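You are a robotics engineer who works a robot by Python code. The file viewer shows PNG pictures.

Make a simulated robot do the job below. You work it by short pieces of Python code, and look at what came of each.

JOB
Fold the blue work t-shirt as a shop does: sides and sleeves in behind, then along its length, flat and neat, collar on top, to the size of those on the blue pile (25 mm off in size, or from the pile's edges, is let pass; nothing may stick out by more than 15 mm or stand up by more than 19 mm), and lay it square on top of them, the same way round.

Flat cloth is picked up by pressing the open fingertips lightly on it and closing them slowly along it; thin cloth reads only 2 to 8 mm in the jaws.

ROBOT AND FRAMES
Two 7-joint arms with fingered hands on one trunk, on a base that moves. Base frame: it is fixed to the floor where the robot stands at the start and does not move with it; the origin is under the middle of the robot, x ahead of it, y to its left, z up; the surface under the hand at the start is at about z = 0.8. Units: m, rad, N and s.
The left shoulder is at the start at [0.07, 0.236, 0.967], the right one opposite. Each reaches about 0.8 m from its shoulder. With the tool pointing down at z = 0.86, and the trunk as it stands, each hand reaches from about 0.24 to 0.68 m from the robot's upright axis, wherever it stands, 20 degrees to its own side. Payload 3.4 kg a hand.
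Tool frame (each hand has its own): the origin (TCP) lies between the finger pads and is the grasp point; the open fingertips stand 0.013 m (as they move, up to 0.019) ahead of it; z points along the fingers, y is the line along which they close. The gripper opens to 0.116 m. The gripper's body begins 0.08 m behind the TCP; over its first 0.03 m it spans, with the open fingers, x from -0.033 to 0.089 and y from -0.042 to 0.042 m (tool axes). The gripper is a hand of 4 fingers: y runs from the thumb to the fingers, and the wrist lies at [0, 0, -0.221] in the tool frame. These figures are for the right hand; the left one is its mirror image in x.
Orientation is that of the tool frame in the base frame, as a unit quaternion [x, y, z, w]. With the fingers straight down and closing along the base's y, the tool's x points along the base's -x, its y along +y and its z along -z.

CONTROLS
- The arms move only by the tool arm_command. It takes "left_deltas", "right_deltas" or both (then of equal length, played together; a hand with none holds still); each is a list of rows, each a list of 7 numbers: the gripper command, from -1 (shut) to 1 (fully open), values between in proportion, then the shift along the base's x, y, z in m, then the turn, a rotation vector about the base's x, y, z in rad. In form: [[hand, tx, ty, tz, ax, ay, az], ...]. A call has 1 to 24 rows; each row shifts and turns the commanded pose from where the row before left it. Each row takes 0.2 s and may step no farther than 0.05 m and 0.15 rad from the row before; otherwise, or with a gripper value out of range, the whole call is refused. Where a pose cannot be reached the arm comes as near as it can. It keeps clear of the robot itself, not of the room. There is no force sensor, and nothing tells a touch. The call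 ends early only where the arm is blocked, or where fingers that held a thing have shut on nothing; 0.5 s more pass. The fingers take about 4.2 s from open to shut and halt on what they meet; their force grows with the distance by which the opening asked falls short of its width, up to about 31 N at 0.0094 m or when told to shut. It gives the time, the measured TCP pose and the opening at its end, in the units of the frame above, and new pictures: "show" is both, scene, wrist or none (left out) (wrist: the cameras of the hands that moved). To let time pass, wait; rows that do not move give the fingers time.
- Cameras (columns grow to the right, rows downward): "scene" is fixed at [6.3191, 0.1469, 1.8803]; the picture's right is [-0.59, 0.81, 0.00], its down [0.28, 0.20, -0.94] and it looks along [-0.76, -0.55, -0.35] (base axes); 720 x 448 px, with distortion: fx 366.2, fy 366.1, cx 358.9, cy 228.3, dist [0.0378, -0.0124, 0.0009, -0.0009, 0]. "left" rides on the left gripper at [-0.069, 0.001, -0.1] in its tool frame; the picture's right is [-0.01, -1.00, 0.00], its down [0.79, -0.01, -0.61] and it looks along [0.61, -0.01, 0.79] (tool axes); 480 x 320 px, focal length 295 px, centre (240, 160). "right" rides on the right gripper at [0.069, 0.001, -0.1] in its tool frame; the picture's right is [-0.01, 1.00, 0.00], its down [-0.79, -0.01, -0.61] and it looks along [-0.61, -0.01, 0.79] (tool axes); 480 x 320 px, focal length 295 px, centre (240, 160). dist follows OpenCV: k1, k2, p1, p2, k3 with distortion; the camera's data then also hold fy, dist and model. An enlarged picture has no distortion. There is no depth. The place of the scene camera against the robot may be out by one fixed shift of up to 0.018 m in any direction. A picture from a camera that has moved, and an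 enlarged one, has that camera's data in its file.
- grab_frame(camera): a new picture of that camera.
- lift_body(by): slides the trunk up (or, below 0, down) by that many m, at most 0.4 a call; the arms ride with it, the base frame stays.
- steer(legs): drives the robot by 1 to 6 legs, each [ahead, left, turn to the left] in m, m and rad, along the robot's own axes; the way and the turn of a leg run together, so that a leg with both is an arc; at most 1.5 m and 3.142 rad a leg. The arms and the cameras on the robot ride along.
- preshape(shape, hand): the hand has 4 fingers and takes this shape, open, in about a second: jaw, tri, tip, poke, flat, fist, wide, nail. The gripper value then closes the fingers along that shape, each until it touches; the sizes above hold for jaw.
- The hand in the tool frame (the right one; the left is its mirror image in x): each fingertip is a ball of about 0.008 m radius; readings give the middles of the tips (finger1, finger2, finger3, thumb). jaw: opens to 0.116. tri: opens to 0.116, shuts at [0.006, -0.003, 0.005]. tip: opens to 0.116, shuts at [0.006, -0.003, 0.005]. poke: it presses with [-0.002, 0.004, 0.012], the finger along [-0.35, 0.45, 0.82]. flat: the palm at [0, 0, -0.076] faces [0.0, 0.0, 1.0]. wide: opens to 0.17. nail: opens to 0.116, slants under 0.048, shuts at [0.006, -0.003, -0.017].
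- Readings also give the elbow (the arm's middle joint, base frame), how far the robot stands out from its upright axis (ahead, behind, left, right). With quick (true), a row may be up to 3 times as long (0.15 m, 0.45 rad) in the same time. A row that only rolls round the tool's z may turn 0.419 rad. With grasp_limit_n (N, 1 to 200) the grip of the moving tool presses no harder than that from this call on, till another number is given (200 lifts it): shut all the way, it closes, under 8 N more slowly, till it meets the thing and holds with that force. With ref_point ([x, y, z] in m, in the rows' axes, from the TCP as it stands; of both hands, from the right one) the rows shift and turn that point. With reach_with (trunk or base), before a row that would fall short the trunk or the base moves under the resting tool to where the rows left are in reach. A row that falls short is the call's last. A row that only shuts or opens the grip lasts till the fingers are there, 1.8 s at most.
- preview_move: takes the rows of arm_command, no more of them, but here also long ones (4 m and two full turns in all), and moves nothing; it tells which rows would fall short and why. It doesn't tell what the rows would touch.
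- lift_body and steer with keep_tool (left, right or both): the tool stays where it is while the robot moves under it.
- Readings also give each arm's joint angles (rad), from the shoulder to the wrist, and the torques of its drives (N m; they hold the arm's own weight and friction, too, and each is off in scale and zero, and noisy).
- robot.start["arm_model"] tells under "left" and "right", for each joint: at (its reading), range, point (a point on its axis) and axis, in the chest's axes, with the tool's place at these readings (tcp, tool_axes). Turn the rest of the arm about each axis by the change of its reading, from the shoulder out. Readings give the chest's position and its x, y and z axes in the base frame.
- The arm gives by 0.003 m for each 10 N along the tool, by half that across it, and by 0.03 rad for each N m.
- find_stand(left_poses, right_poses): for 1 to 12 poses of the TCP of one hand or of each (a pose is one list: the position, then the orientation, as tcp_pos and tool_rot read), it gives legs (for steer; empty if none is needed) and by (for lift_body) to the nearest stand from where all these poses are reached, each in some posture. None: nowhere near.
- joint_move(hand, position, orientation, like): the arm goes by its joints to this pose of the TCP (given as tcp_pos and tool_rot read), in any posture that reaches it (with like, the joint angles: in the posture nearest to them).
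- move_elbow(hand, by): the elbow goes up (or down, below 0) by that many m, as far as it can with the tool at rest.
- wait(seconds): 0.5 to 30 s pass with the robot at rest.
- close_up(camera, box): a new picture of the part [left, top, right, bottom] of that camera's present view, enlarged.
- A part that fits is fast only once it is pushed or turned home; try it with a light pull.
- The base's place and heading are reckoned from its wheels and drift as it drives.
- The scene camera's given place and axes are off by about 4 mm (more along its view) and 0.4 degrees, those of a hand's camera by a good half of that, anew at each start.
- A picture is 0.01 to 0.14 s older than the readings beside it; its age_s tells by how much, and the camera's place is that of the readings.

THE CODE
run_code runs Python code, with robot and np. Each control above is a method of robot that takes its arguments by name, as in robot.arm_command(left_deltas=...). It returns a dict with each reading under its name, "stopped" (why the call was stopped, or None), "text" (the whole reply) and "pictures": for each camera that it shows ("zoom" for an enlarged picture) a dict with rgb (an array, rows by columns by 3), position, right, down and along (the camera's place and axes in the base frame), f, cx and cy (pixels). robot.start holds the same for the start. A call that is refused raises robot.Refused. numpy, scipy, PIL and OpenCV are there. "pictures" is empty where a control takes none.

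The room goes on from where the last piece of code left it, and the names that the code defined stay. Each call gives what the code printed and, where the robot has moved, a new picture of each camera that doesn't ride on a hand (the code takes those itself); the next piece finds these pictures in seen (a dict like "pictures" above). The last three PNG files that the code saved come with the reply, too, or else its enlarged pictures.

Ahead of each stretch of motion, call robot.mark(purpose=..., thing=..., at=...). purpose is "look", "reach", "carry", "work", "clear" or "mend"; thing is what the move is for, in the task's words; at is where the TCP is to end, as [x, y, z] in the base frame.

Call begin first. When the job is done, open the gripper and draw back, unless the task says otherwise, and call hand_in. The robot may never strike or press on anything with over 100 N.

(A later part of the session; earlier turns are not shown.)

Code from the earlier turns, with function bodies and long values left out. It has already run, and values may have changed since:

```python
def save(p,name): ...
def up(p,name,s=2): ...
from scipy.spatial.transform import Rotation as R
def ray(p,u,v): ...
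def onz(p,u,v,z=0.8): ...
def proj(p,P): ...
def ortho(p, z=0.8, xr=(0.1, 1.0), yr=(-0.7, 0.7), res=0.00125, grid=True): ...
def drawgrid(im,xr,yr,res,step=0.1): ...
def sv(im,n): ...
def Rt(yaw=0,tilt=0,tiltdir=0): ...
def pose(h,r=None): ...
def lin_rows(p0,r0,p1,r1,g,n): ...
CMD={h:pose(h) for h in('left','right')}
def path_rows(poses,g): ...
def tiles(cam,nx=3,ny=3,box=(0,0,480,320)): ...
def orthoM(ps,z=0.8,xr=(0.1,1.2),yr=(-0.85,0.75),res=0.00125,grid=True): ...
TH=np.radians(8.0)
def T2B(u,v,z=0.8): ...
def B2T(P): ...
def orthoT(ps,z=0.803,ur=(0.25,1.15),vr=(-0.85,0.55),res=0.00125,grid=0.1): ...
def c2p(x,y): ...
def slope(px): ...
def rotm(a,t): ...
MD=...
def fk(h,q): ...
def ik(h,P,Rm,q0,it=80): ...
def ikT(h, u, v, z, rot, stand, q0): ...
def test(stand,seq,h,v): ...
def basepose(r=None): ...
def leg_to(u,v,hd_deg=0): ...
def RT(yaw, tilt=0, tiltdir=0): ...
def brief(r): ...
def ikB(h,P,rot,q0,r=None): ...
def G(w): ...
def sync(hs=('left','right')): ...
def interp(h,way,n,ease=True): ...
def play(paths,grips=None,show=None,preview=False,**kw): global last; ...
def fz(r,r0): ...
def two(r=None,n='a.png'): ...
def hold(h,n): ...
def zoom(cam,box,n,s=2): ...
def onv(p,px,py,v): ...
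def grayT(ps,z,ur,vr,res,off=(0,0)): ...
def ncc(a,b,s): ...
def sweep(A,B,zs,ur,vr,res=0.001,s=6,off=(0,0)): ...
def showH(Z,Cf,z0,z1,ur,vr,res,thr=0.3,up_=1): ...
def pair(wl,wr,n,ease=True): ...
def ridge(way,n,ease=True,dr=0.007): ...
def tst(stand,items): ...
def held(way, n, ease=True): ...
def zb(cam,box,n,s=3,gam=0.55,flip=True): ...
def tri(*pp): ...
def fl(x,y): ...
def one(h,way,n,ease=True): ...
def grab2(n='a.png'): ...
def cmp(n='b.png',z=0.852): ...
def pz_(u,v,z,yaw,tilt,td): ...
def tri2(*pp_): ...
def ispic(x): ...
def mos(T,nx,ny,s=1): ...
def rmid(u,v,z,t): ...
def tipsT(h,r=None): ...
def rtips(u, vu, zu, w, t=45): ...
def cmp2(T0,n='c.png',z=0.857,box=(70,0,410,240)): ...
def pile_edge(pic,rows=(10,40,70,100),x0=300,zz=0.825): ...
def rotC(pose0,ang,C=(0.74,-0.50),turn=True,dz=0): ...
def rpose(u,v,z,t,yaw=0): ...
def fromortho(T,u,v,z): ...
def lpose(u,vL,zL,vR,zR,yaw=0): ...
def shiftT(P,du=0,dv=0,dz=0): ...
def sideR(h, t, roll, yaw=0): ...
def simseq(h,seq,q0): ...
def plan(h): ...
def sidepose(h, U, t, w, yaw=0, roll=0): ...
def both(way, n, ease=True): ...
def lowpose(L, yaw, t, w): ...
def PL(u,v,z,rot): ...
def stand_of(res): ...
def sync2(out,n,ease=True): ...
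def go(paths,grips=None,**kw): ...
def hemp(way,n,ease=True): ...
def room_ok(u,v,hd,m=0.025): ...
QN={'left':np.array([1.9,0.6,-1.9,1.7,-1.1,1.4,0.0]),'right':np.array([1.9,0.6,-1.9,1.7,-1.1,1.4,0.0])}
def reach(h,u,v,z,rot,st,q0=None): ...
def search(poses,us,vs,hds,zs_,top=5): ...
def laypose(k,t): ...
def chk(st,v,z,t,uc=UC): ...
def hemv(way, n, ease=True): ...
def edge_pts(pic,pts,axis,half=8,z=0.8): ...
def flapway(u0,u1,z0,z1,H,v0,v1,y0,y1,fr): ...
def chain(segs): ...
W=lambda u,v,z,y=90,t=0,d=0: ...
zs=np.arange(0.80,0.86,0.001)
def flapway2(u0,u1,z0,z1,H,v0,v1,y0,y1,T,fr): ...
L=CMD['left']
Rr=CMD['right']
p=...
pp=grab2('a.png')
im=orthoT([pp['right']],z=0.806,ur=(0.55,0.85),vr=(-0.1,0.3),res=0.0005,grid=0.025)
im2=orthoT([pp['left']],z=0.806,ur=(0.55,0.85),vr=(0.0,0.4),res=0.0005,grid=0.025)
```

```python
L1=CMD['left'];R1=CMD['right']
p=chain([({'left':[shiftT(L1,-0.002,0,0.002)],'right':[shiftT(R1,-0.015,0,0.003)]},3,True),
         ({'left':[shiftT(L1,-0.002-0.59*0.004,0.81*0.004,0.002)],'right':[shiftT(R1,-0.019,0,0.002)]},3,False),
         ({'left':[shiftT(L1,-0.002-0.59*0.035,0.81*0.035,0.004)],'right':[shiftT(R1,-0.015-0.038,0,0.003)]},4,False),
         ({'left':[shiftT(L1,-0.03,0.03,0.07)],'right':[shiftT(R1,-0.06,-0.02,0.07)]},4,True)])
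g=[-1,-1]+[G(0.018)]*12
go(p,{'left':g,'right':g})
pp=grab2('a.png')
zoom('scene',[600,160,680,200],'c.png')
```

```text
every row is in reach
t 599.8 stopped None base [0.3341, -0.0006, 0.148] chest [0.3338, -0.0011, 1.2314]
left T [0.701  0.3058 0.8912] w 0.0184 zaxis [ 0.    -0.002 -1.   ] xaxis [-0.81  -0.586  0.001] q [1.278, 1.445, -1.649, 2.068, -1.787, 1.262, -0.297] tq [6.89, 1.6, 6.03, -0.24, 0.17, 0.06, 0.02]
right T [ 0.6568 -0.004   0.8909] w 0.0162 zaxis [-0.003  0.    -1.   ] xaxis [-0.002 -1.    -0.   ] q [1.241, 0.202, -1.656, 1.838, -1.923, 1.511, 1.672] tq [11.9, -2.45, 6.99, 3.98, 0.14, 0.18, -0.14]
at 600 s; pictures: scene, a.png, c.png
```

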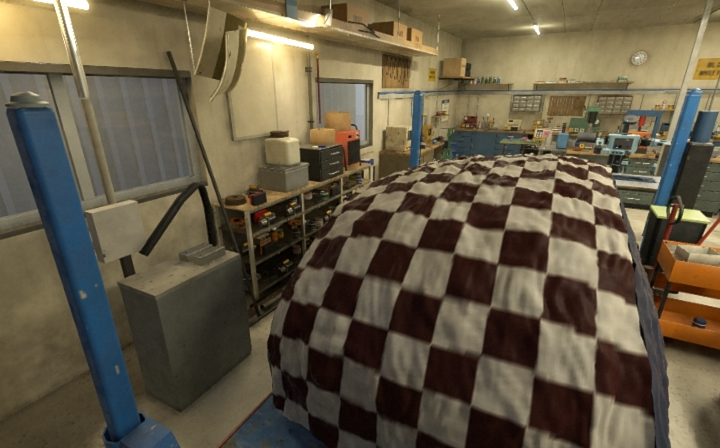

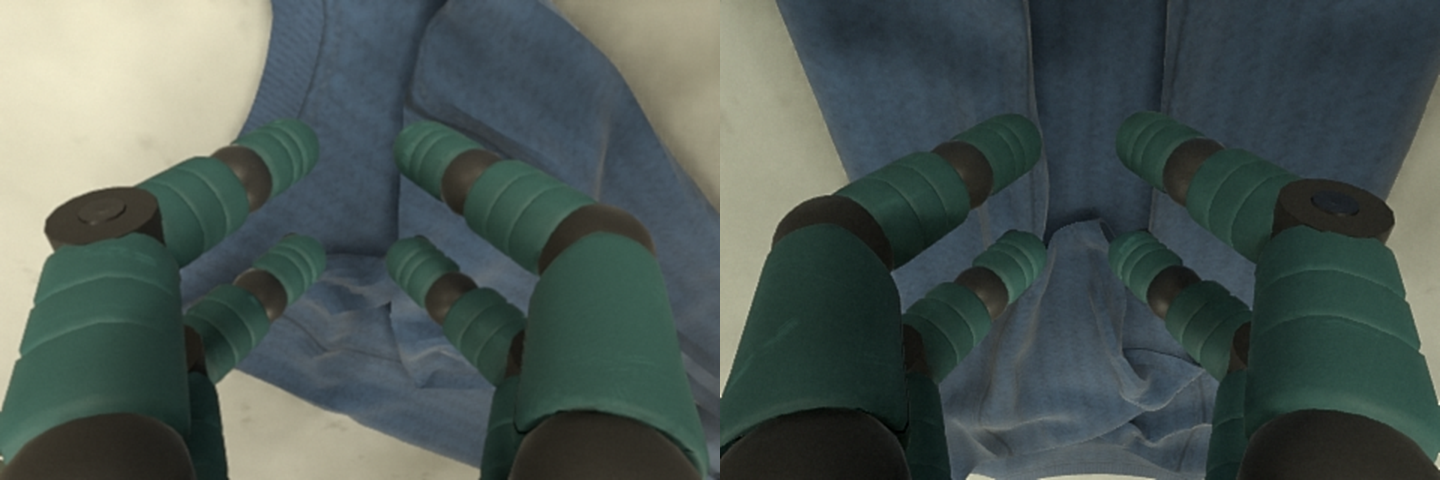

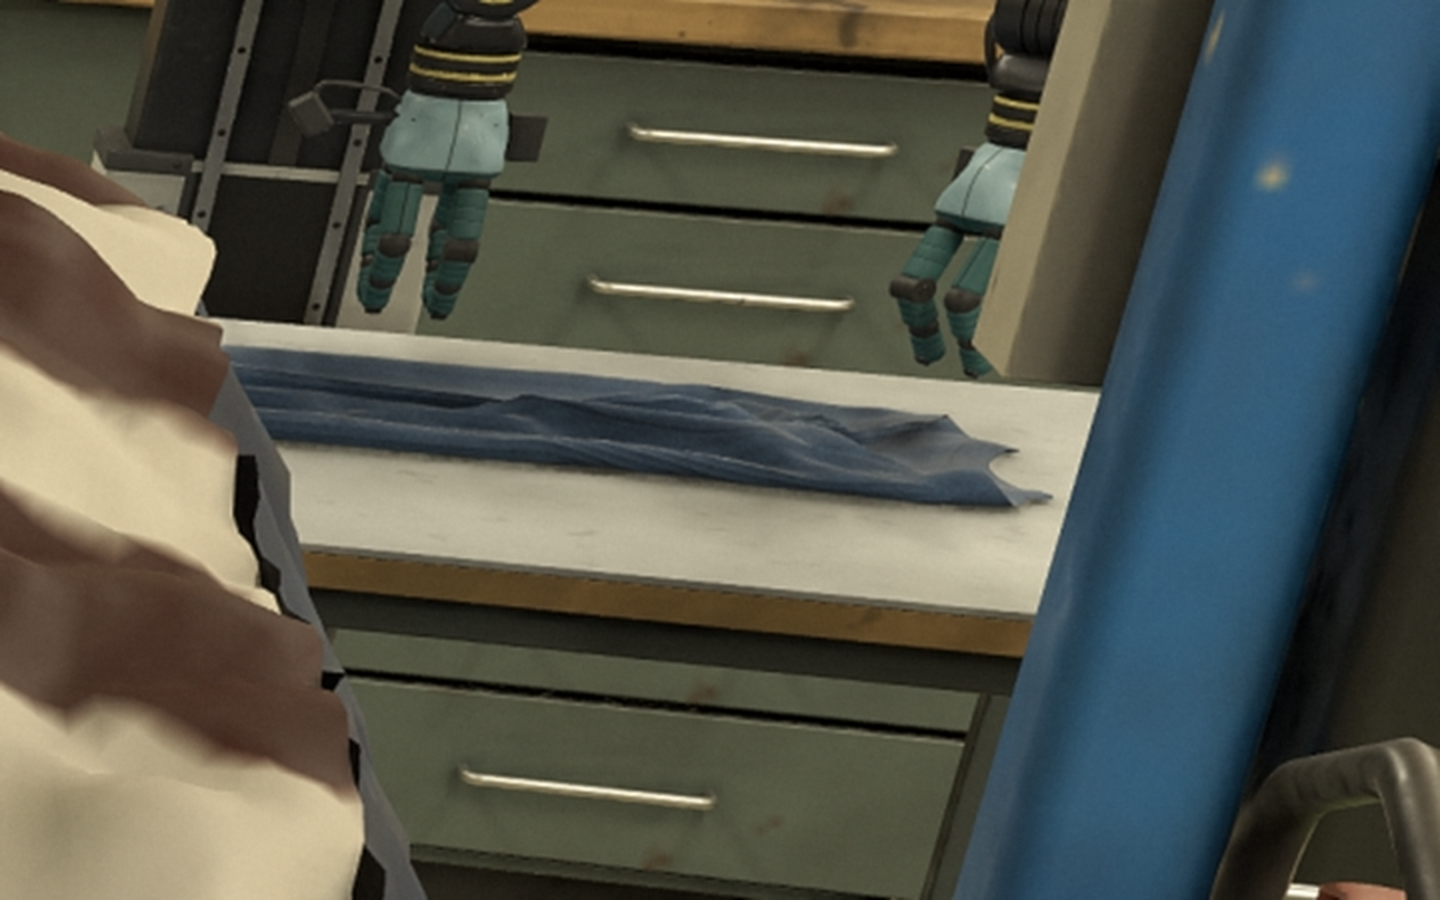

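```python
im=orthoT([pp['right']],z=0.806,ur=(0.45,0.85),vr=(-0.1,0.4),res=0.000625,grid=0.025)
im2=orthoT([pp['left']],z=0.806,ur=(0.45,0.85),vr=(-0.1,0.4),res=0.000625,grid=0.025)
sv(np.hstack([im2,im]),'b.png')
z1=zoom('right',[120,120,440,320],'a.png')
```

```text
at 600 s; pictures: b.png, a.png
```

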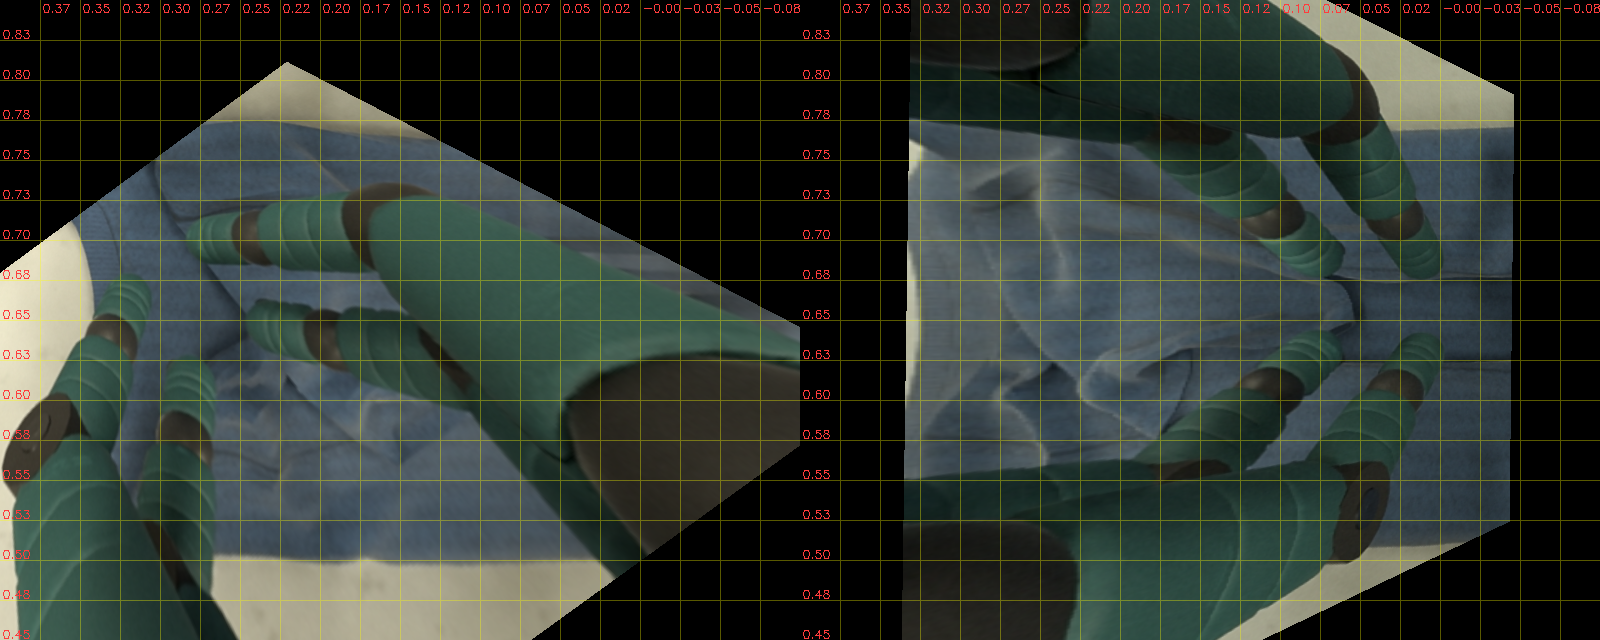

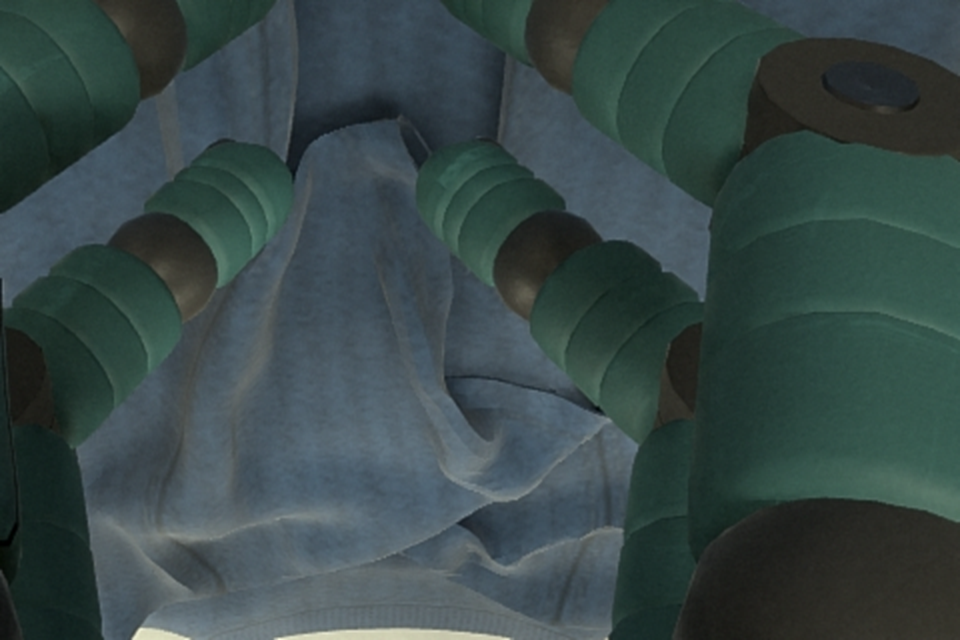

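```python
print({h:np.round(MD[h]['rg'],2).tolist() for h in MD}); print(QN)
import itertools,time
for yl,yr in itertools.product((0,180),(0,180)):
    t0=time.time()
    ps=[('left',0.545,-0.315,0.816,Rt(yl)),('right',0.735,-0.315,0.816,Rt(yr)),
        ('left',0.545,-0.16,0.99,Rt(yl)),('right',0.735,-0.16,0.99,Rt(yr))]
    print('pick',yl,yr); search(ps,(0.2,0.25,0.29),(-0.45,-0.40,-0.33),(20,35,50),(1.15,1.23),3)
    print(time.time()-t0)
```

```text
{'left': [[-1.15, 2.97], [-0.4, 2.57], [-2.57, 2.57], [0.03, 2.51], [-2.86, 2.86], [-2.01, 2.01], [-3.0, 3.0]], 'right': [[-1.15, 2.97], [-0.4, 2.57], [-2.57, 2.57], [0.03, 2.51], [-2.86, 2.86], [-2.01, 2.01], [-3.0, 3.0]]}
{'left': array([ 1.9,  0.6, -1.9,  1.7, -1.1,  1.4,  0. ]), 'right': array([ 1.9,  0.6, -1.9,  1.7, -1.1,  1.4,  0. ])}
pick 0 0
4 stands
   (np.float64(0.13), 0.2, -0.33, 20, 1.23) [(0.47, -0.3), (0.49, 2.8), (0.37, -0.5), (0.54, 2.8)]
   (np.float64(0.12), 0.2, -0.33, 20, 1.15) [(0.44, -0.2), (0.46, 2.8), (0.38, -0.5), (0.54, 2.7)]
   (np.float64(0.07), 0.25, -0.33, 20, 1.23) [(0.43, -0.1), (0.45, 2.9), (0.32, -0.3), (0.5, 2.9)]
0.9864826202392578
pick 0 180
26 stands
   (np.float64(0.4), 0.29, -0.4, 35, 1.23) [(0.41, -0.3), (0.4, 0.1), (0.34, -0.6), (0.47, 0.1)]
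   (np.float64(0.39), 0.29, -0.4, 35, 1.15) [(0.38, -0.2), (0.37, 0.1), (0.34, -0.7), (0.47, 0.1)]
   (np.float64(0.34), 0.25, -0.4, 35, 1.15) [(0.42, -0.4), (0.4, 0.0), (0.38, -0.7), (0.5, -0.1)]
1.3453421592712402
pick 180 0
3 stands
   (np.float64(0.13), 0.2, -0.33, 20, 1.23) [(0.47, 2.8), (0.49, 2.8), (0.37, 2.7), (0.54, 2.8)]
   (np.float64(0.08), 0.2, -0.33, 20, 1.15) [(0.44, 2.9), (0.46, 2.8), (0.38, 2.6), (0.54, 2.7)]
   (np.float64(0.07), 0.25, -0.33, 20, 1.23) [(0.43, 2.9), (0.45, 2.9), (0.32, 2.8), (0.5, 2.9)]
0.8934330940246582
pick 180 180
23 stands
   (np.float64(0.32), 0.25, -0.4, 35, 1.23) [(0.45, 2.7), (0.43, -0.0), (0.38, 2.4), (0.49, -0.0)]
   (np.float64(0.26), 0.29, -0.45, 35, 1.23) [(0.4, 2.7), (0.43, 0.1), (0.34, 2.4), (0.51, 0.0)]
   (np.float64(0.24), 0.29, -0.4, 35, 1.23) [(0.41, 2.8), (0.4, 0.1), (0.34, 2.5), (0.47, 0.1)]
1.2504479885101318
at 600 s; pictures: none, as the robot has not moved
```

```python
def pair(v,z,t=0,uL=0.545,uR=0.735):
    return [('left',uL,v,z,Rt(0,t,90)),('right',uR,v,z,Rt(180,t,90))]
print('A'); search(pair(-0.315,0.816)+pair(0.02,1.10,15),(0.22,0.26,0.29),(-0.42,-0.38,-0.34,-0.30),(20,30,40),(1.23,1.3),4)
for x in (0.02,0.08,0.14):
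    print('B',x); search(pair(0.325,0.822,0)+pair(x,0.805+0.325-x,0),(0.15,0.2,0.25,0.29),(-0.1,-0.05,0,0.05,0.1),(10,20,30,40),(1.15,1.23),3)
```

```text
A
11 stands
   (np.float64(0.17), 0.29, -0.3, 30, 1.3) [(0.48, -0.3), (0.41, -0.0), (0.32, -0.6), (0.51, 0.0)]
   (np.float64(0.14), 0.26, -0.3, 30, 1.23) [(0.47, -0.3), (0.39, -0.1), (0.36, -0.8), (0.53, -0.1)]
   (np.float64(0.12), 0.26, -0.3, 30, 1.3) [(0.5, -0.4), (0.43, -0.1), (0.35, -0.7), (0.53, -0.1)]
   (np.float64(0.1), 0.26, -0.34, 40, 1.23) [(0.47, -0.4), (0.37, -0.0), (0.4, -1.0), (0.52, -0.0)]
B 0.02
1 stands
   (np.float64(0.06), 0.25, 0, 40, 1.15) [(0.42, -1.0), (0.55, -0.2), (0.48, -0.6), (0.37, -0.1)]
B 0.08
4 stands
   (np.float64(0.14), 0.25, 0.05, 40, 1.15) [(0.41, -0.8), (0.51, -0.0), (0.46, -0.5), (0.35, -0.0)]
   (np.float64(0.11), 0.25, 0.05, 40, 1.23) [(0.44, -0.9), (0.53, -0.1), (0.44, -0.4), (0.33, -0.0)]
   (np.float64(0.06), 0.25, 0, 40, 1.15) [(0.42, -1.0), (0.55, -0.2), (0.44, -0.6), (0.38, 0.0)]
B 0.14
6 stands
   (np.float64(0.27), 0.25, 0.05, 40, 1.15) [(0.41, -0.8), (0.51, -0.0), (0.42, -0.5), (0.37, 0.0)]
   (np.float64(0.16), 0.25, 0.05, 40, 1.23) [(0.44, -0.9), (0.53, -0.1), (0.42, -0.4), (0.36, 0.0)]
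   (np.float64(0.12), 0.2, 0.05, 40, 1.15) [(0.46, -1.0), (0.54, -0.2), (0.47, -0.6), (0.41, -0.1)]
at 600 s; pictures: none, as the robot has not moved
```

```python
A1=tiles('left',3,2,(120,100,480,320)); B1=tiles('right',2,2,(150,100,400,320))
robot.mark(purpose='reach',thing='blue work t-shirt (hem)',at=list(T2B(0.545,-0.315,0.816)))
p=sync2({'left':[W(0.68,0.235,0.925,28)],'right':[W(0.665,-0.05,0.925,98)]},4)
go(p,{'left':G(0.04),'right':G(0.04)})
A2=tiles('left',3,3); B2=tiles('right',2,2,(130,100,400,320))
ur=(0.48,0.80);vr=(0.0,0.40)
Z,Cf=sweep(A1,A2,zs,ur,vr,0.001,5)
sv(np.hstack([showH(Z,Cf,0.80,0.84,ur,vr,0.001,0.3,2)[:640],orthoT(A2,0.812,ur,vr,0.0005,0.05)]),'b.png')
Z2,Cf2=sweep(B1,B2,zs,ur,vr,0.001,5)
sv(np.hstack([showH(Z2,Cf2,0.80,0.84,ur,vr,0.001,0.3,2),np.vstack([orthoT(B2,0.812,ur,vr,0.0005,0.05),np.zeros((24,800,3),np.uint8)])]),'c.png')
```

```text
every row is in reach
t 601.2 stopped None base [0.3341, -0.0006, 0.148] chest [0.3339, -0.0015, 1.2314]
left T [0.6802 0.2354 0.9244] w 0.0392 zaxis [ 0.    -0.002 -1.   ] xaxis [-0.882 -0.471  0.001] q [1.304, 1.374, -1.595, 2.265, -1.799, 1.384, -0.176] tq [6.7, 1.22, 5.88, 0.82, 0.12, 0.03, 0.08]
right T [ 0.6659 -0.0497  0.9248] w 0.0392 zaxis [-0.004  0.001 -1.   ] xaxis [ 0.139 -0.99  -0.002] q [1.309, 0.375, -1.611, 1.993, -1.847, 1.545, 1.496] tq [12.24, -1.76, 6.75, 3.53, 0.12, 0.19, -0.1]
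at 601 s; pictures: scene, b.png, c.png
```

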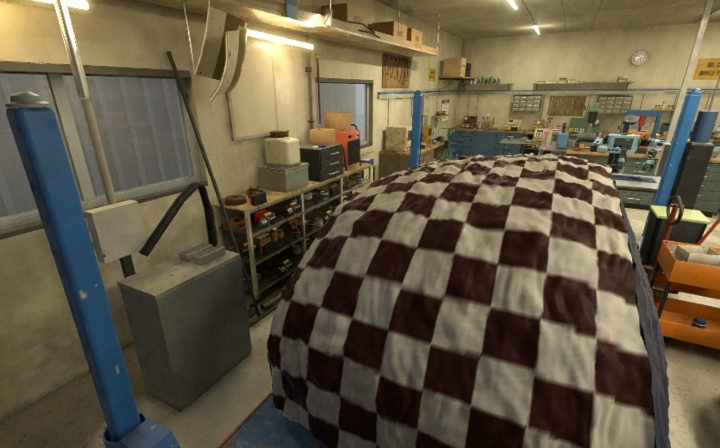

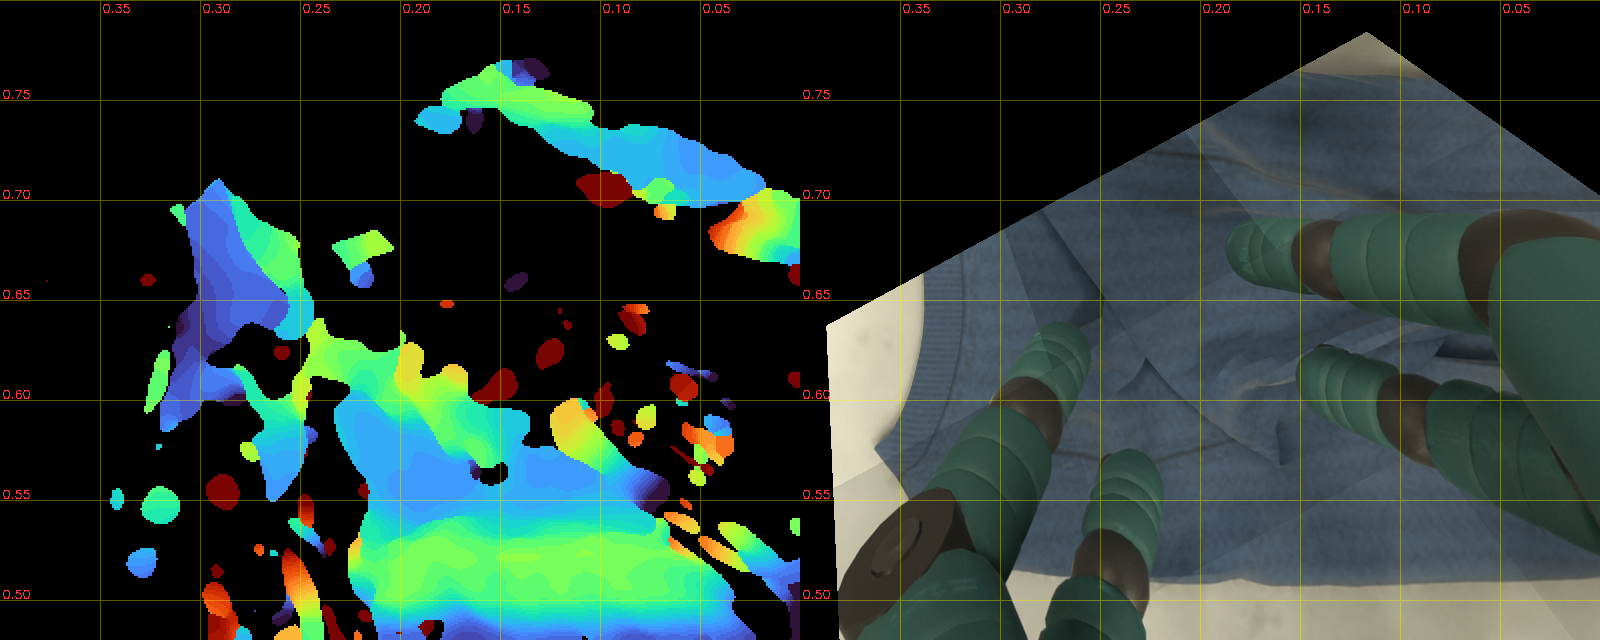

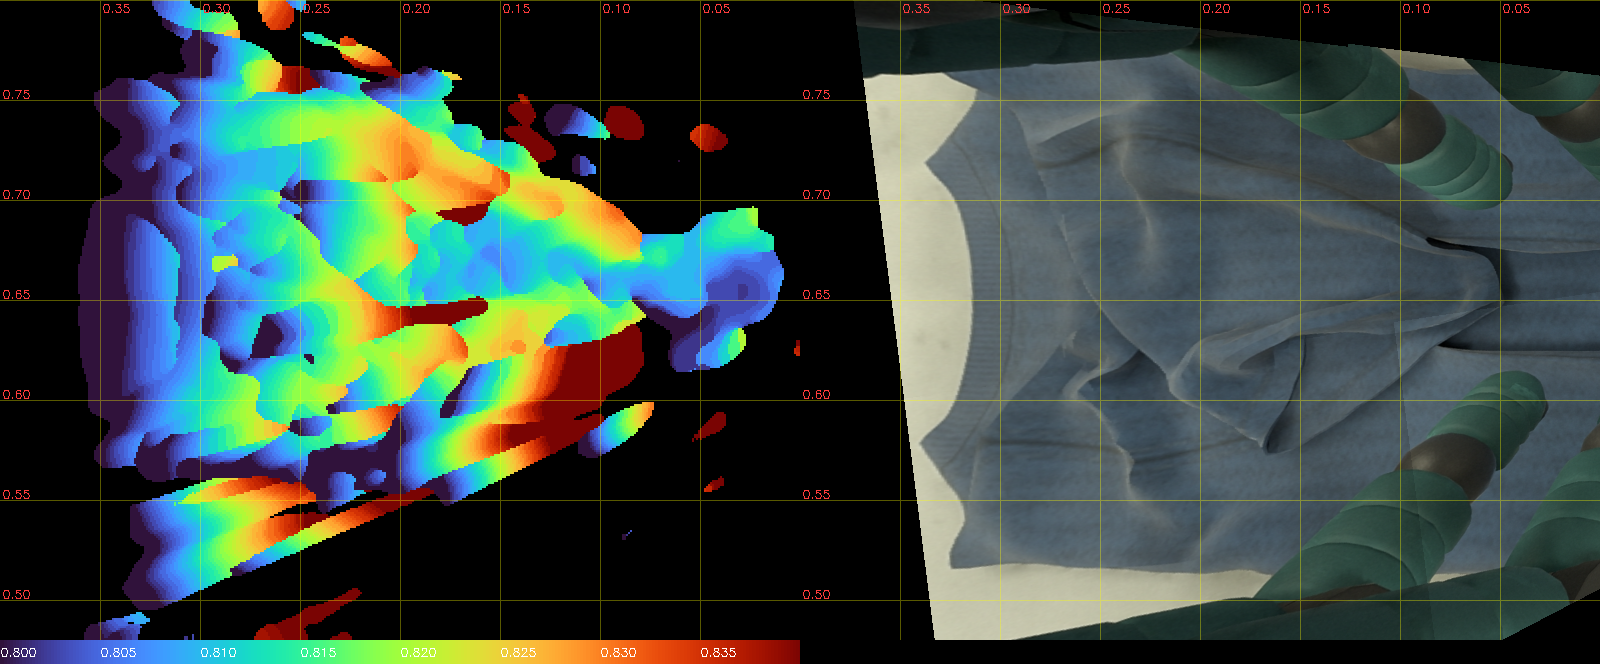

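```python
z1=zoom('left',[190,90,370,210],'a.png')
z2=zoom('right',[180,170,360,290],'b.png')
```

```text
at 601 s; pictures: a.png, b.png
```

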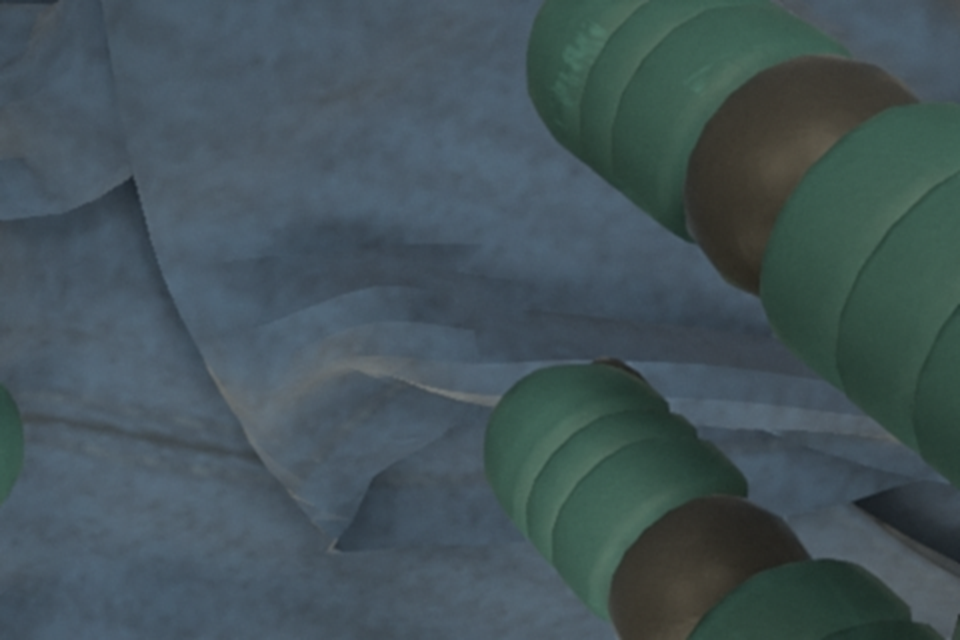

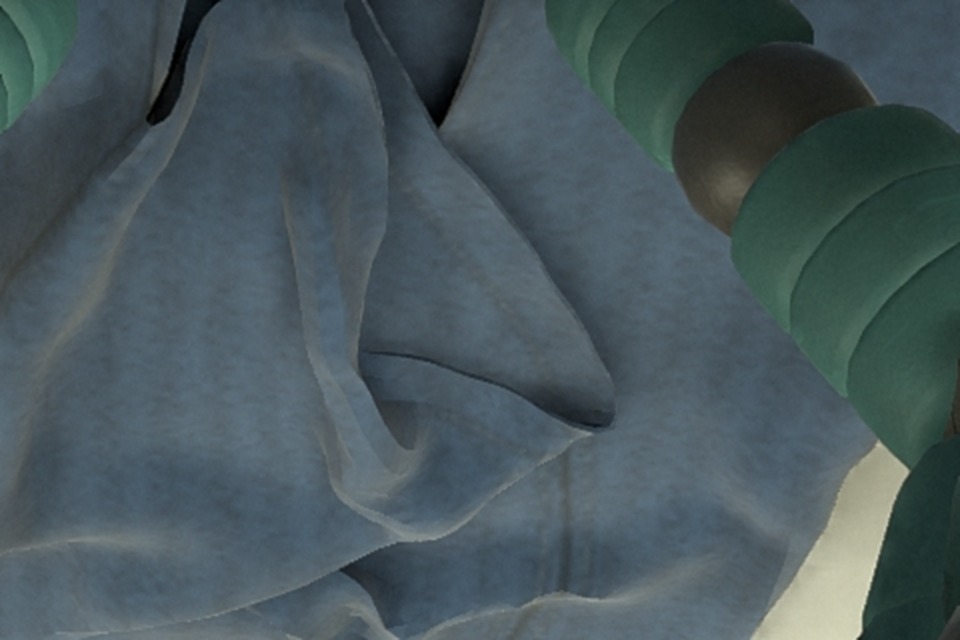

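```python
def basepT(r=None):
    x,y,th=basepose(r); P=B2T(np.array([x,y,0])); return P[0],P[1],np.degrees(th-TH)
def pre(u,v,z,rotT,st):
    """pose now such that after riding to stand st it is at (u,v,z,rotT)"""
    bu,bv,bh=basepT(); Rz=R.from_euler('z',bh-st[2],degrees=True)
    P=Rz.apply([u-st[0],v-st[1],0])
    return (T2B(bu+P[0],bv+P[1],z),R.from_euler('z',TH)*Rz*rotT)
stA=(0.245,-0.355,36)
print(room_ok(*stA), basepT())
pL=pre(0.545,-0.30,0.93,Rt(0),stA); pR=pre(0.735,-0.30,0.93,Rt(180),stA)
print(B2T(pL[0]),B2T(pR[0]))
p=sync2({'left':[pL],'right':[pR]},14)
play(p,preview=True)
```

```text
True (np.float64(0.33076505790598265), np.float64(-0.047091893872002806), np.float64(0.4797753679361832))
[ 0.60689267 -0.1766239   0.93      ] [ 0.76153566 -0.28701206  0.93      ]
every row is in reach
at 601 s; pictures: scene
```

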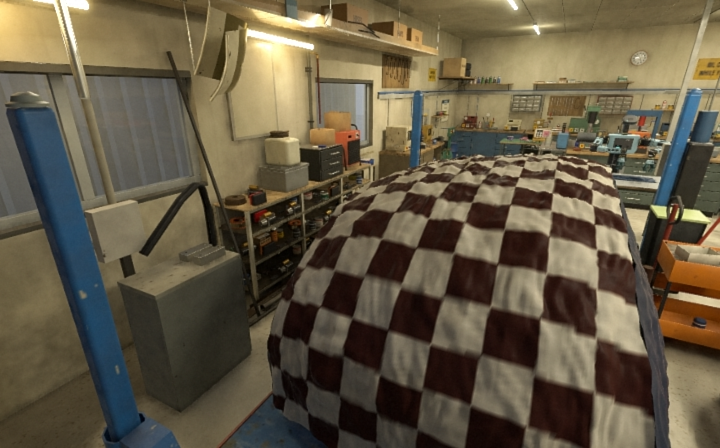

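```python
if go(p):
    last=robot.steer(legs=[leg_to(*stA)]); sync(); brief(last); print(basepT())
    A1=tiles('left',3,3); B1=tiles('right',3,3)
    ur=(0.42,0.85);vr=(-0.48,-0.15)
    sv(np.hstack([orthoT(A1,0.806,ur,vr,0.0005,0.025),orthoT(B1,0.806,ur,vr,0.0005,0.025)]),'b.png')
    pp=grab2('a.png')
```

```text
every row is in reach
t 605.4 stopped None base [0.3341, -0.0006, 0.148] chest [0.3347, -0.0046, 1.2321]
left T [ 0.6073 -0.1773  0.9294] w 0.0396 zaxis [ 0.  0. -1.] xaxis [-0.816  0.578  0.   ] q [1.36, -0.138, -1.677, 1.689, -1.791, 1.52, -0.353] tq [8.58, -1.41, 6.78, 0.41, 0.05, -0.01, -0.01]
right T [ 0.7619 -0.2872  0.9291] w 0.0392 zaxis [-0.001 -0.004 -1.   ] xaxis [ 0.814 -0.581  0.001] q [1.401, 1.059, -1.628, 1.969, -1.733, 1.417, -0.017] tq [10.84, -0.16, 6.98, 3.15, 0.0, 0.07, -0.08]
t 608.0 stopped None base [0.2891, -0.3194, 0.756] chest [0.2938, -0.3238, 1.2321]
left T [ 0.5443 -0.3074  0.9293] w 0.0396 zaxis [ 0.     0.002 -1.   ] xaxis [-1.     0.012 -0.   ] q [1.36, -0.138, -1.677, 1.691, -1.791, 1.52, -0.351] tq [8.87, -1.03, 6.22, 0.58, 0.01, -0.07, -0.05]
right T [ 0.7345 -0.3098  0.9291] w 0.0392 zaxis [ 0.002 -0.002 -1.   ] xaxis [ 1.    -0.014  0.002] q [1.401, 1.061, -1.628, 1.969, -1.733, 1.417, -0.017] tq [10.94, -0.3, 7.07, 2.6, 0.01, 0.15, -0.06]
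(np.float64(0.2418346102265431), np.float64(-0.3565265646436125), np.float64(35.315609311890235))
at 608 s; pictures: scene, b.png, a.png
```

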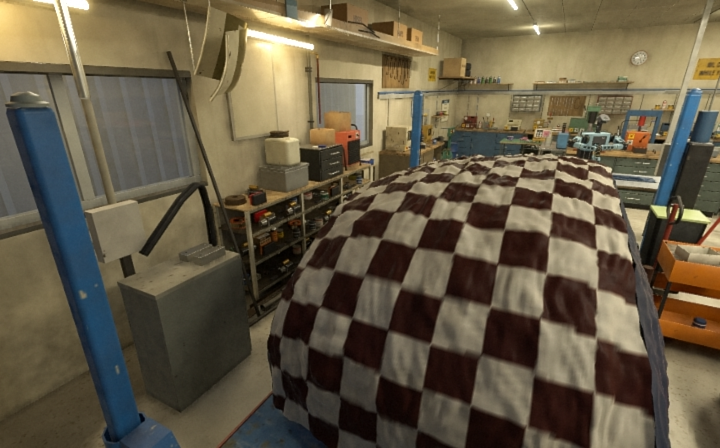

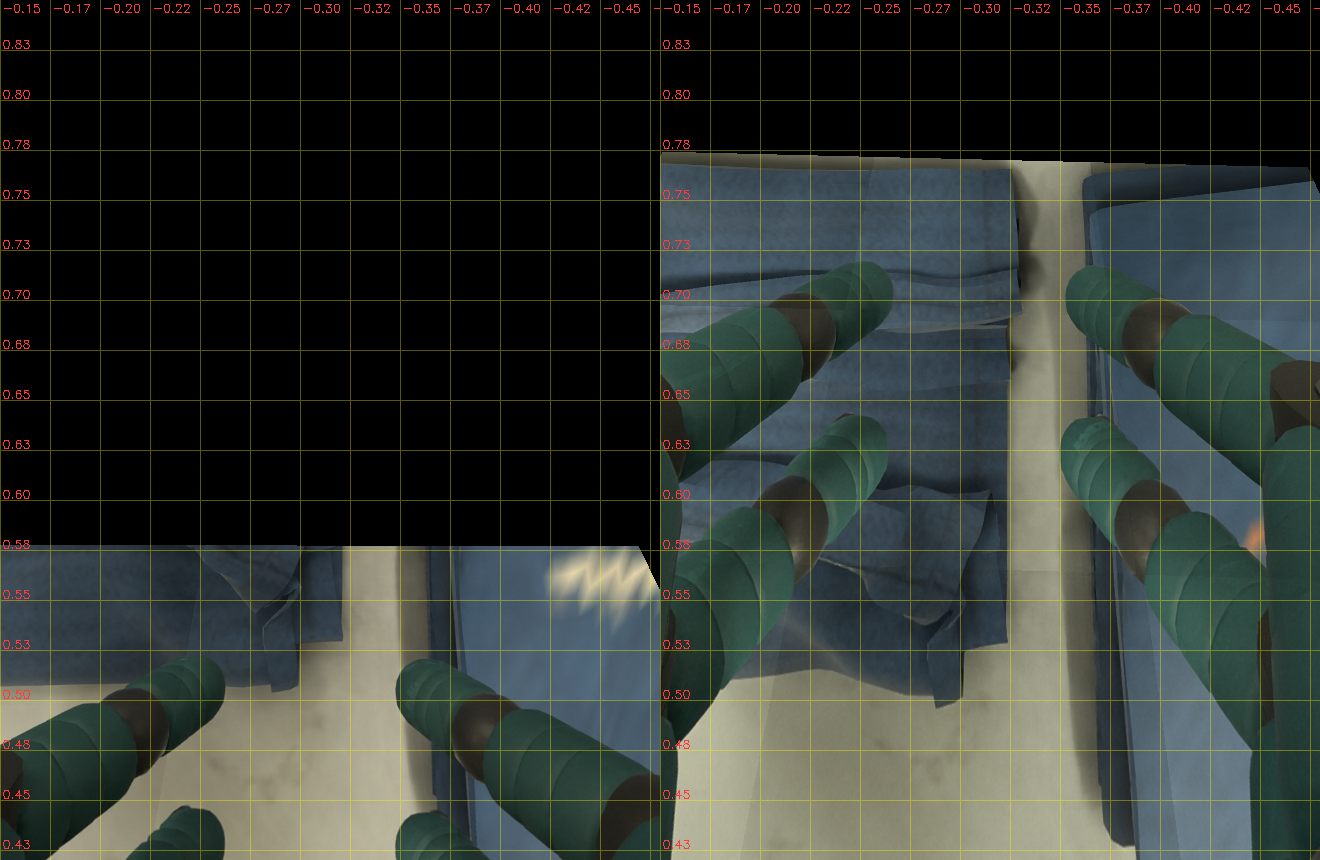

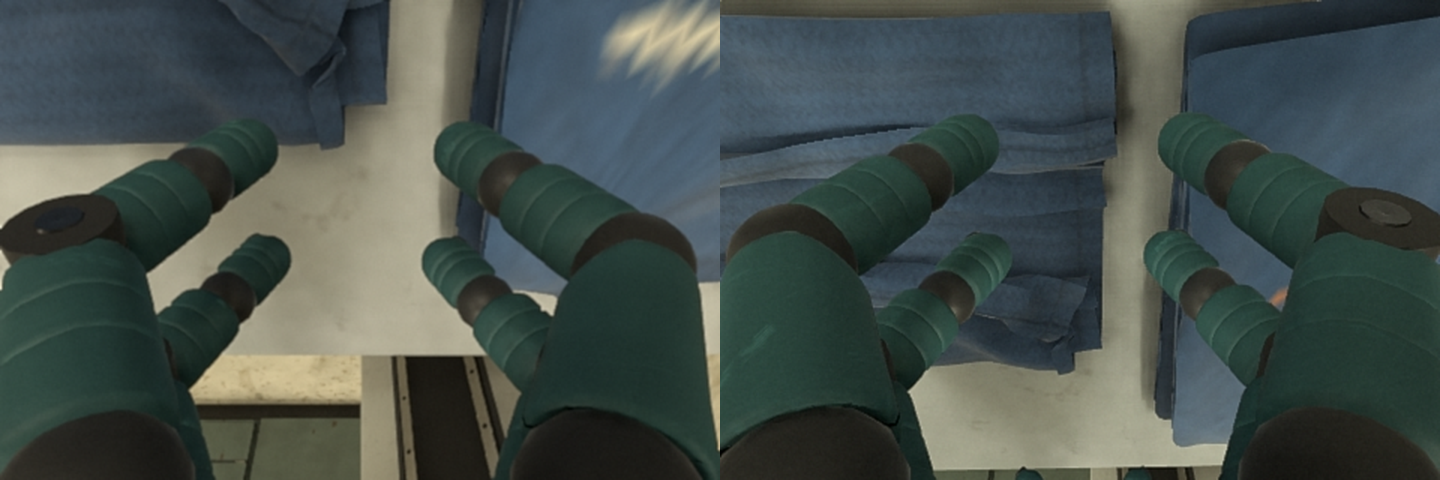

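```python
z1=zoom('left',[130,0,310,120],'a.png')
z2=zoom('right',[120,150,300,270],'b.png')
z3=zoom('right',[120,0,330,140],'c.png')
```

```text
at 608 s; pictures: a.png, b.png, c.png
```

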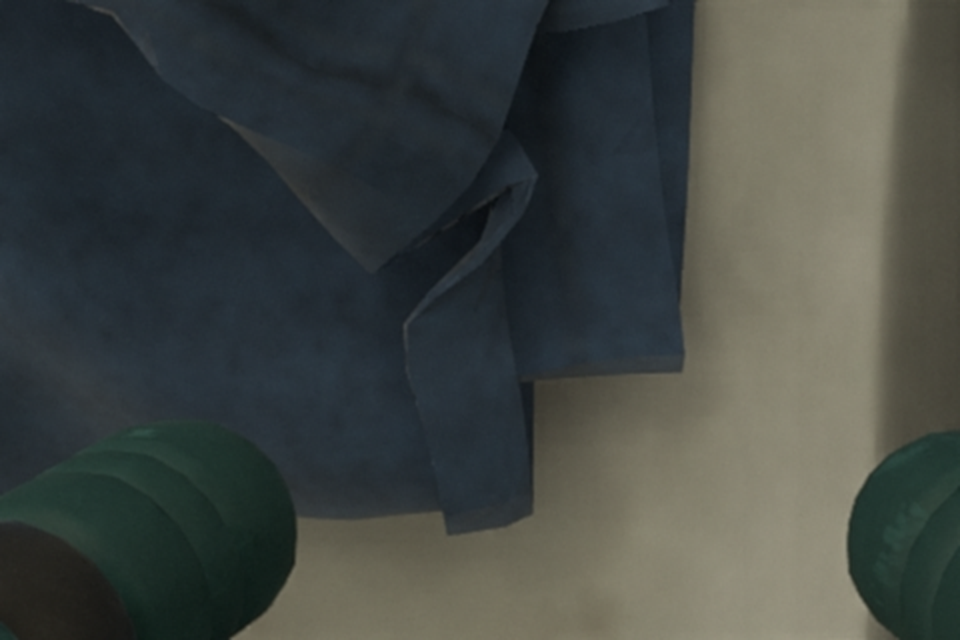

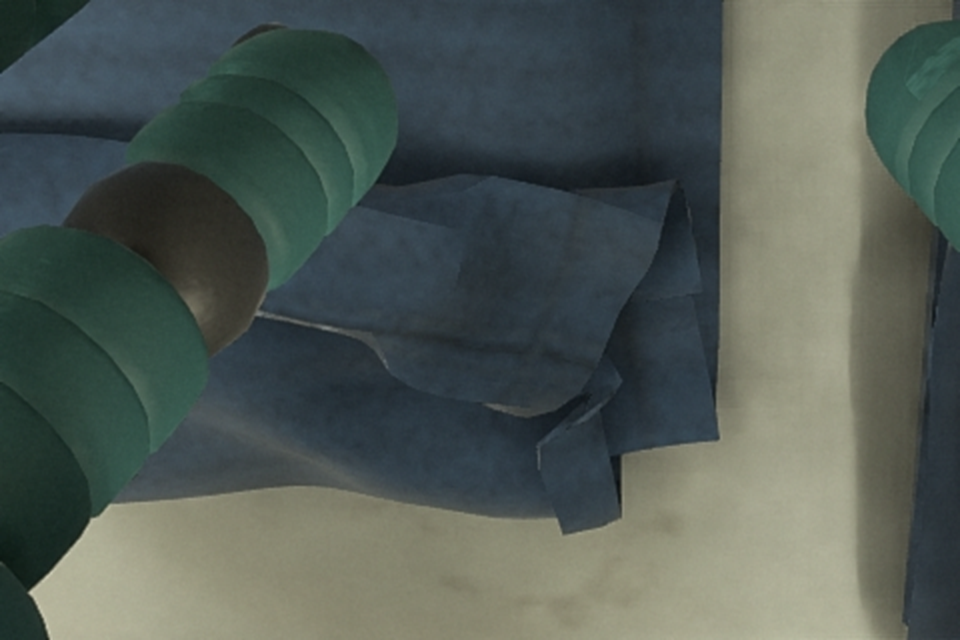

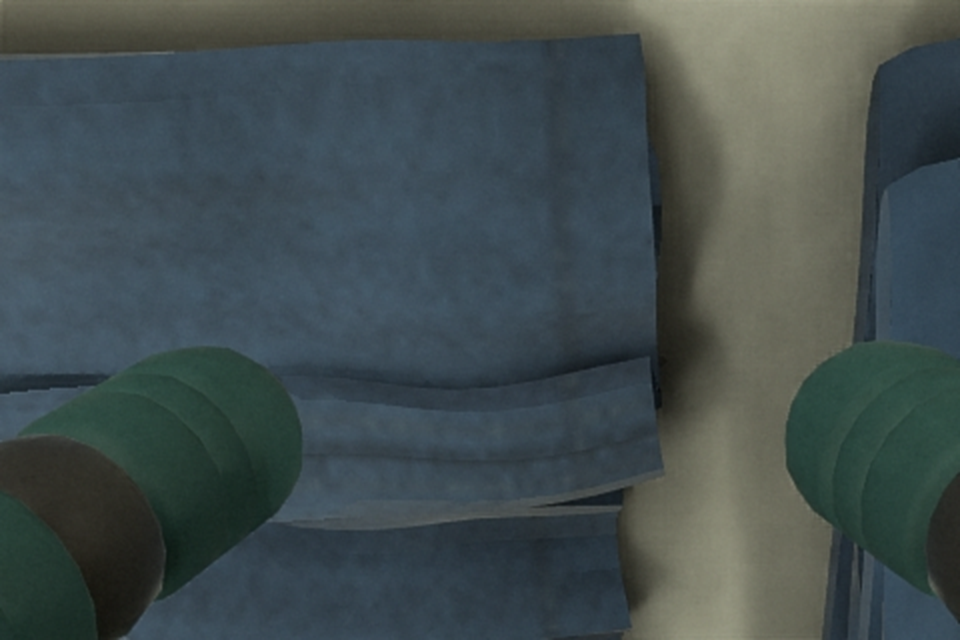

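```python
r0=last
p=chain([({'left':[W(0.551,-0.301,0.835,0,3,90)],'right':[W(0.733,-0.308,0.835,180,3,90)]},5,True),
         ({'left':[W(0.551,-0.301,0.817,0,3,90)],'right':[W(0.733,-0.308,0.8168,180,3,90)]},3,False)])
go(p,{'left':G(0.05),'right':G(0.04)})
print(fz(last,r0)); print(tipsT('left'));print(tipsT('right'))
pp=grab2('a.png')
```

```text
every row is in reach
t 610.0 stopped None base [0.2892, -0.3196, 0.756] chest [0.2929, -0.3227, 1.2322]
left T [ 0.5504 -0.2998  0.818 ] w 0.0493 zaxis [-0.005  0.05  -0.999] xaxis [-1.    -0.001  0.004] q [1.204, -0.208, -1.895, 1.461, -1.934, 1.349, -0.407] tq [7.73, -3.26, 5.41, 0.65, -0.01, -0.07, -0.08]
right T [ 0.7327 -0.3068  0.8174] w 0.0389 zaxis [-0.001  0.048 -0.999] xaxis [ 1.     0.001 -0.001] q [1.185, 0.986, -1.709, 1.808, -1.906, 1.136, -0.052] tq [9.2, 1.3, 5.27, 2.93, -0.1, 0.19, -0.11]
{'left': 1.2, 'right': 5.0}
[[ 0.5689 -0.2666  0.8143]
 [ 0.5309 -0.2671  0.8147]
 [ 0.5317 -0.3322  0.812 ]
 [ 0.5692 -0.3323  0.8112]]
[[ 0.7513 -0.3348  0.8122]
 [ 0.7143 -0.3348  0.8109]
 [ 0.7139 -0.278   0.8149]
 [ 0.7504 -0.2779  0.814 ]]
at 610 s; pictures: scene, a.png
```

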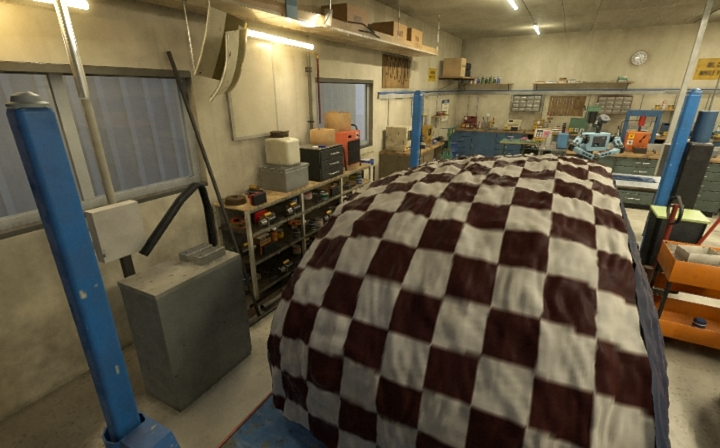

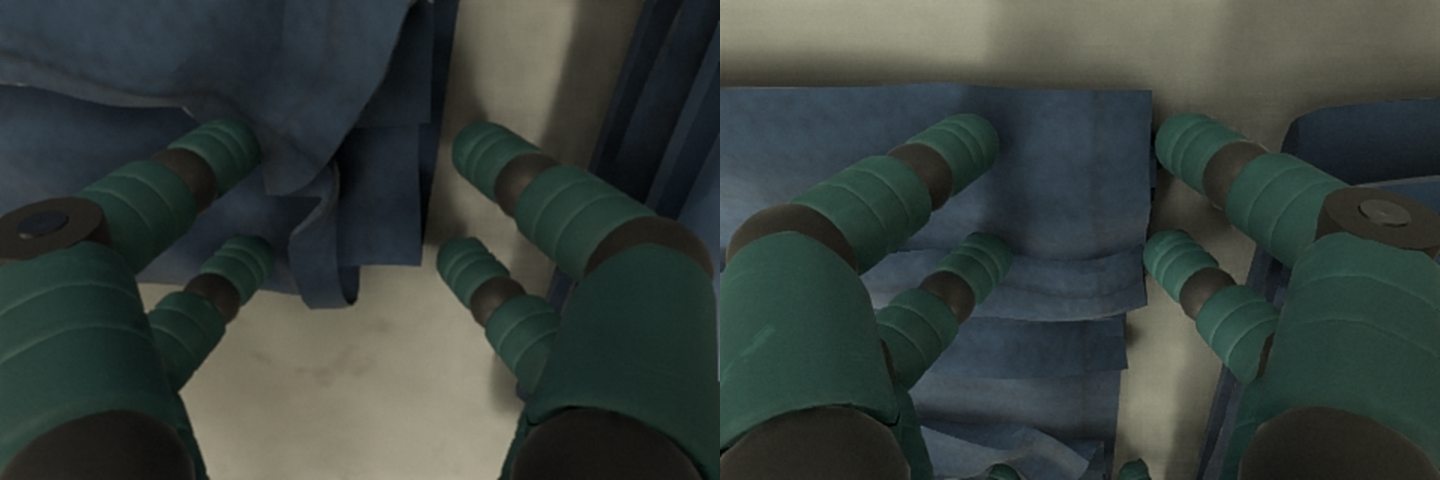

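```python
robot.mark(purpose='work',thing='blue work t-shirt (fold along its length)',at=list(T2B(0.735,0.325,0.825)))
n=12
def closeway(h,u,v,z0,z1,yaw,w,n,t=3,d=90,sg=1):
    m=w/0.0055
    out=[CMD[h]]
    for i in range(1,n+1):
        x=np.clip((i-1.5)/m,0,1)
        out.append((T2B(u,v+sg*(w/2-0.001)*x,z0+(z1-z0)*x),RT(yaw,t*(1-x),d)))
    g=[G(max(0,w-0.0055*i)) for i in range(1,n+1)]
    return out,g
pl,gl=closeway('left',0.551,-0.301,0.8155,0.8148,0,0.05,n)
pr,gr=closeway('right',0.733,-0.308,0.816,0.8148,180,0.04,n)
go({'left':pl,'right':pr},{'left':gl,'right':gr})
print(fz(last,r0)); print(tipsT('left'));print(tipsT('right'))
pp=grab2('a.png')
```

```text
every row is in reach
t 612.5 stopped None base [0.2892, -0.3196, 0.756] chest [0.2926, -0.3233, 1.2321]
left T [ 0.5501 -0.2776  0.8165] w 0.0173 zaxis [-0.002  0.    -1.   ] xaxis [-1.     0.002  0.002] q [1.215, -0.103, -1.885, 1.529, -1.927, 1.297, -0.452] tq [8.79, -0.63, 4.51, 0.62, 0.09, 0.25, -0.07]
right T [ 0.7324 -0.2879  0.816 ] w 0.0176 zaxis [ 0.     0.002 -1.   ] xaxis [1. 0. 0.] q [1.196, 0.885, -1.705, 1.733, -1.894, 1.197, -0.03] tq [11.08, 0.71, 5.93, 3.35, -0.16, -0.14, -0.06]
{'left': 3.5, 'right': 1.0}
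[[ 0.569  -0.27    0.8171]
 [ 0.5309 -0.2706  0.8159]
 [ 0.5309 -0.2856  0.8154]
 [ 0.569  -0.2887  0.8162]]
[[ 0.7515 -0.2946  0.816 ]
 [ 0.7131 -0.2969  0.8147]
 [ 0.7131 -0.278   0.8136]
 [ 0.7508 -0.2777  0.815 ]]
at 613 s; pictures: scene, a.png
```

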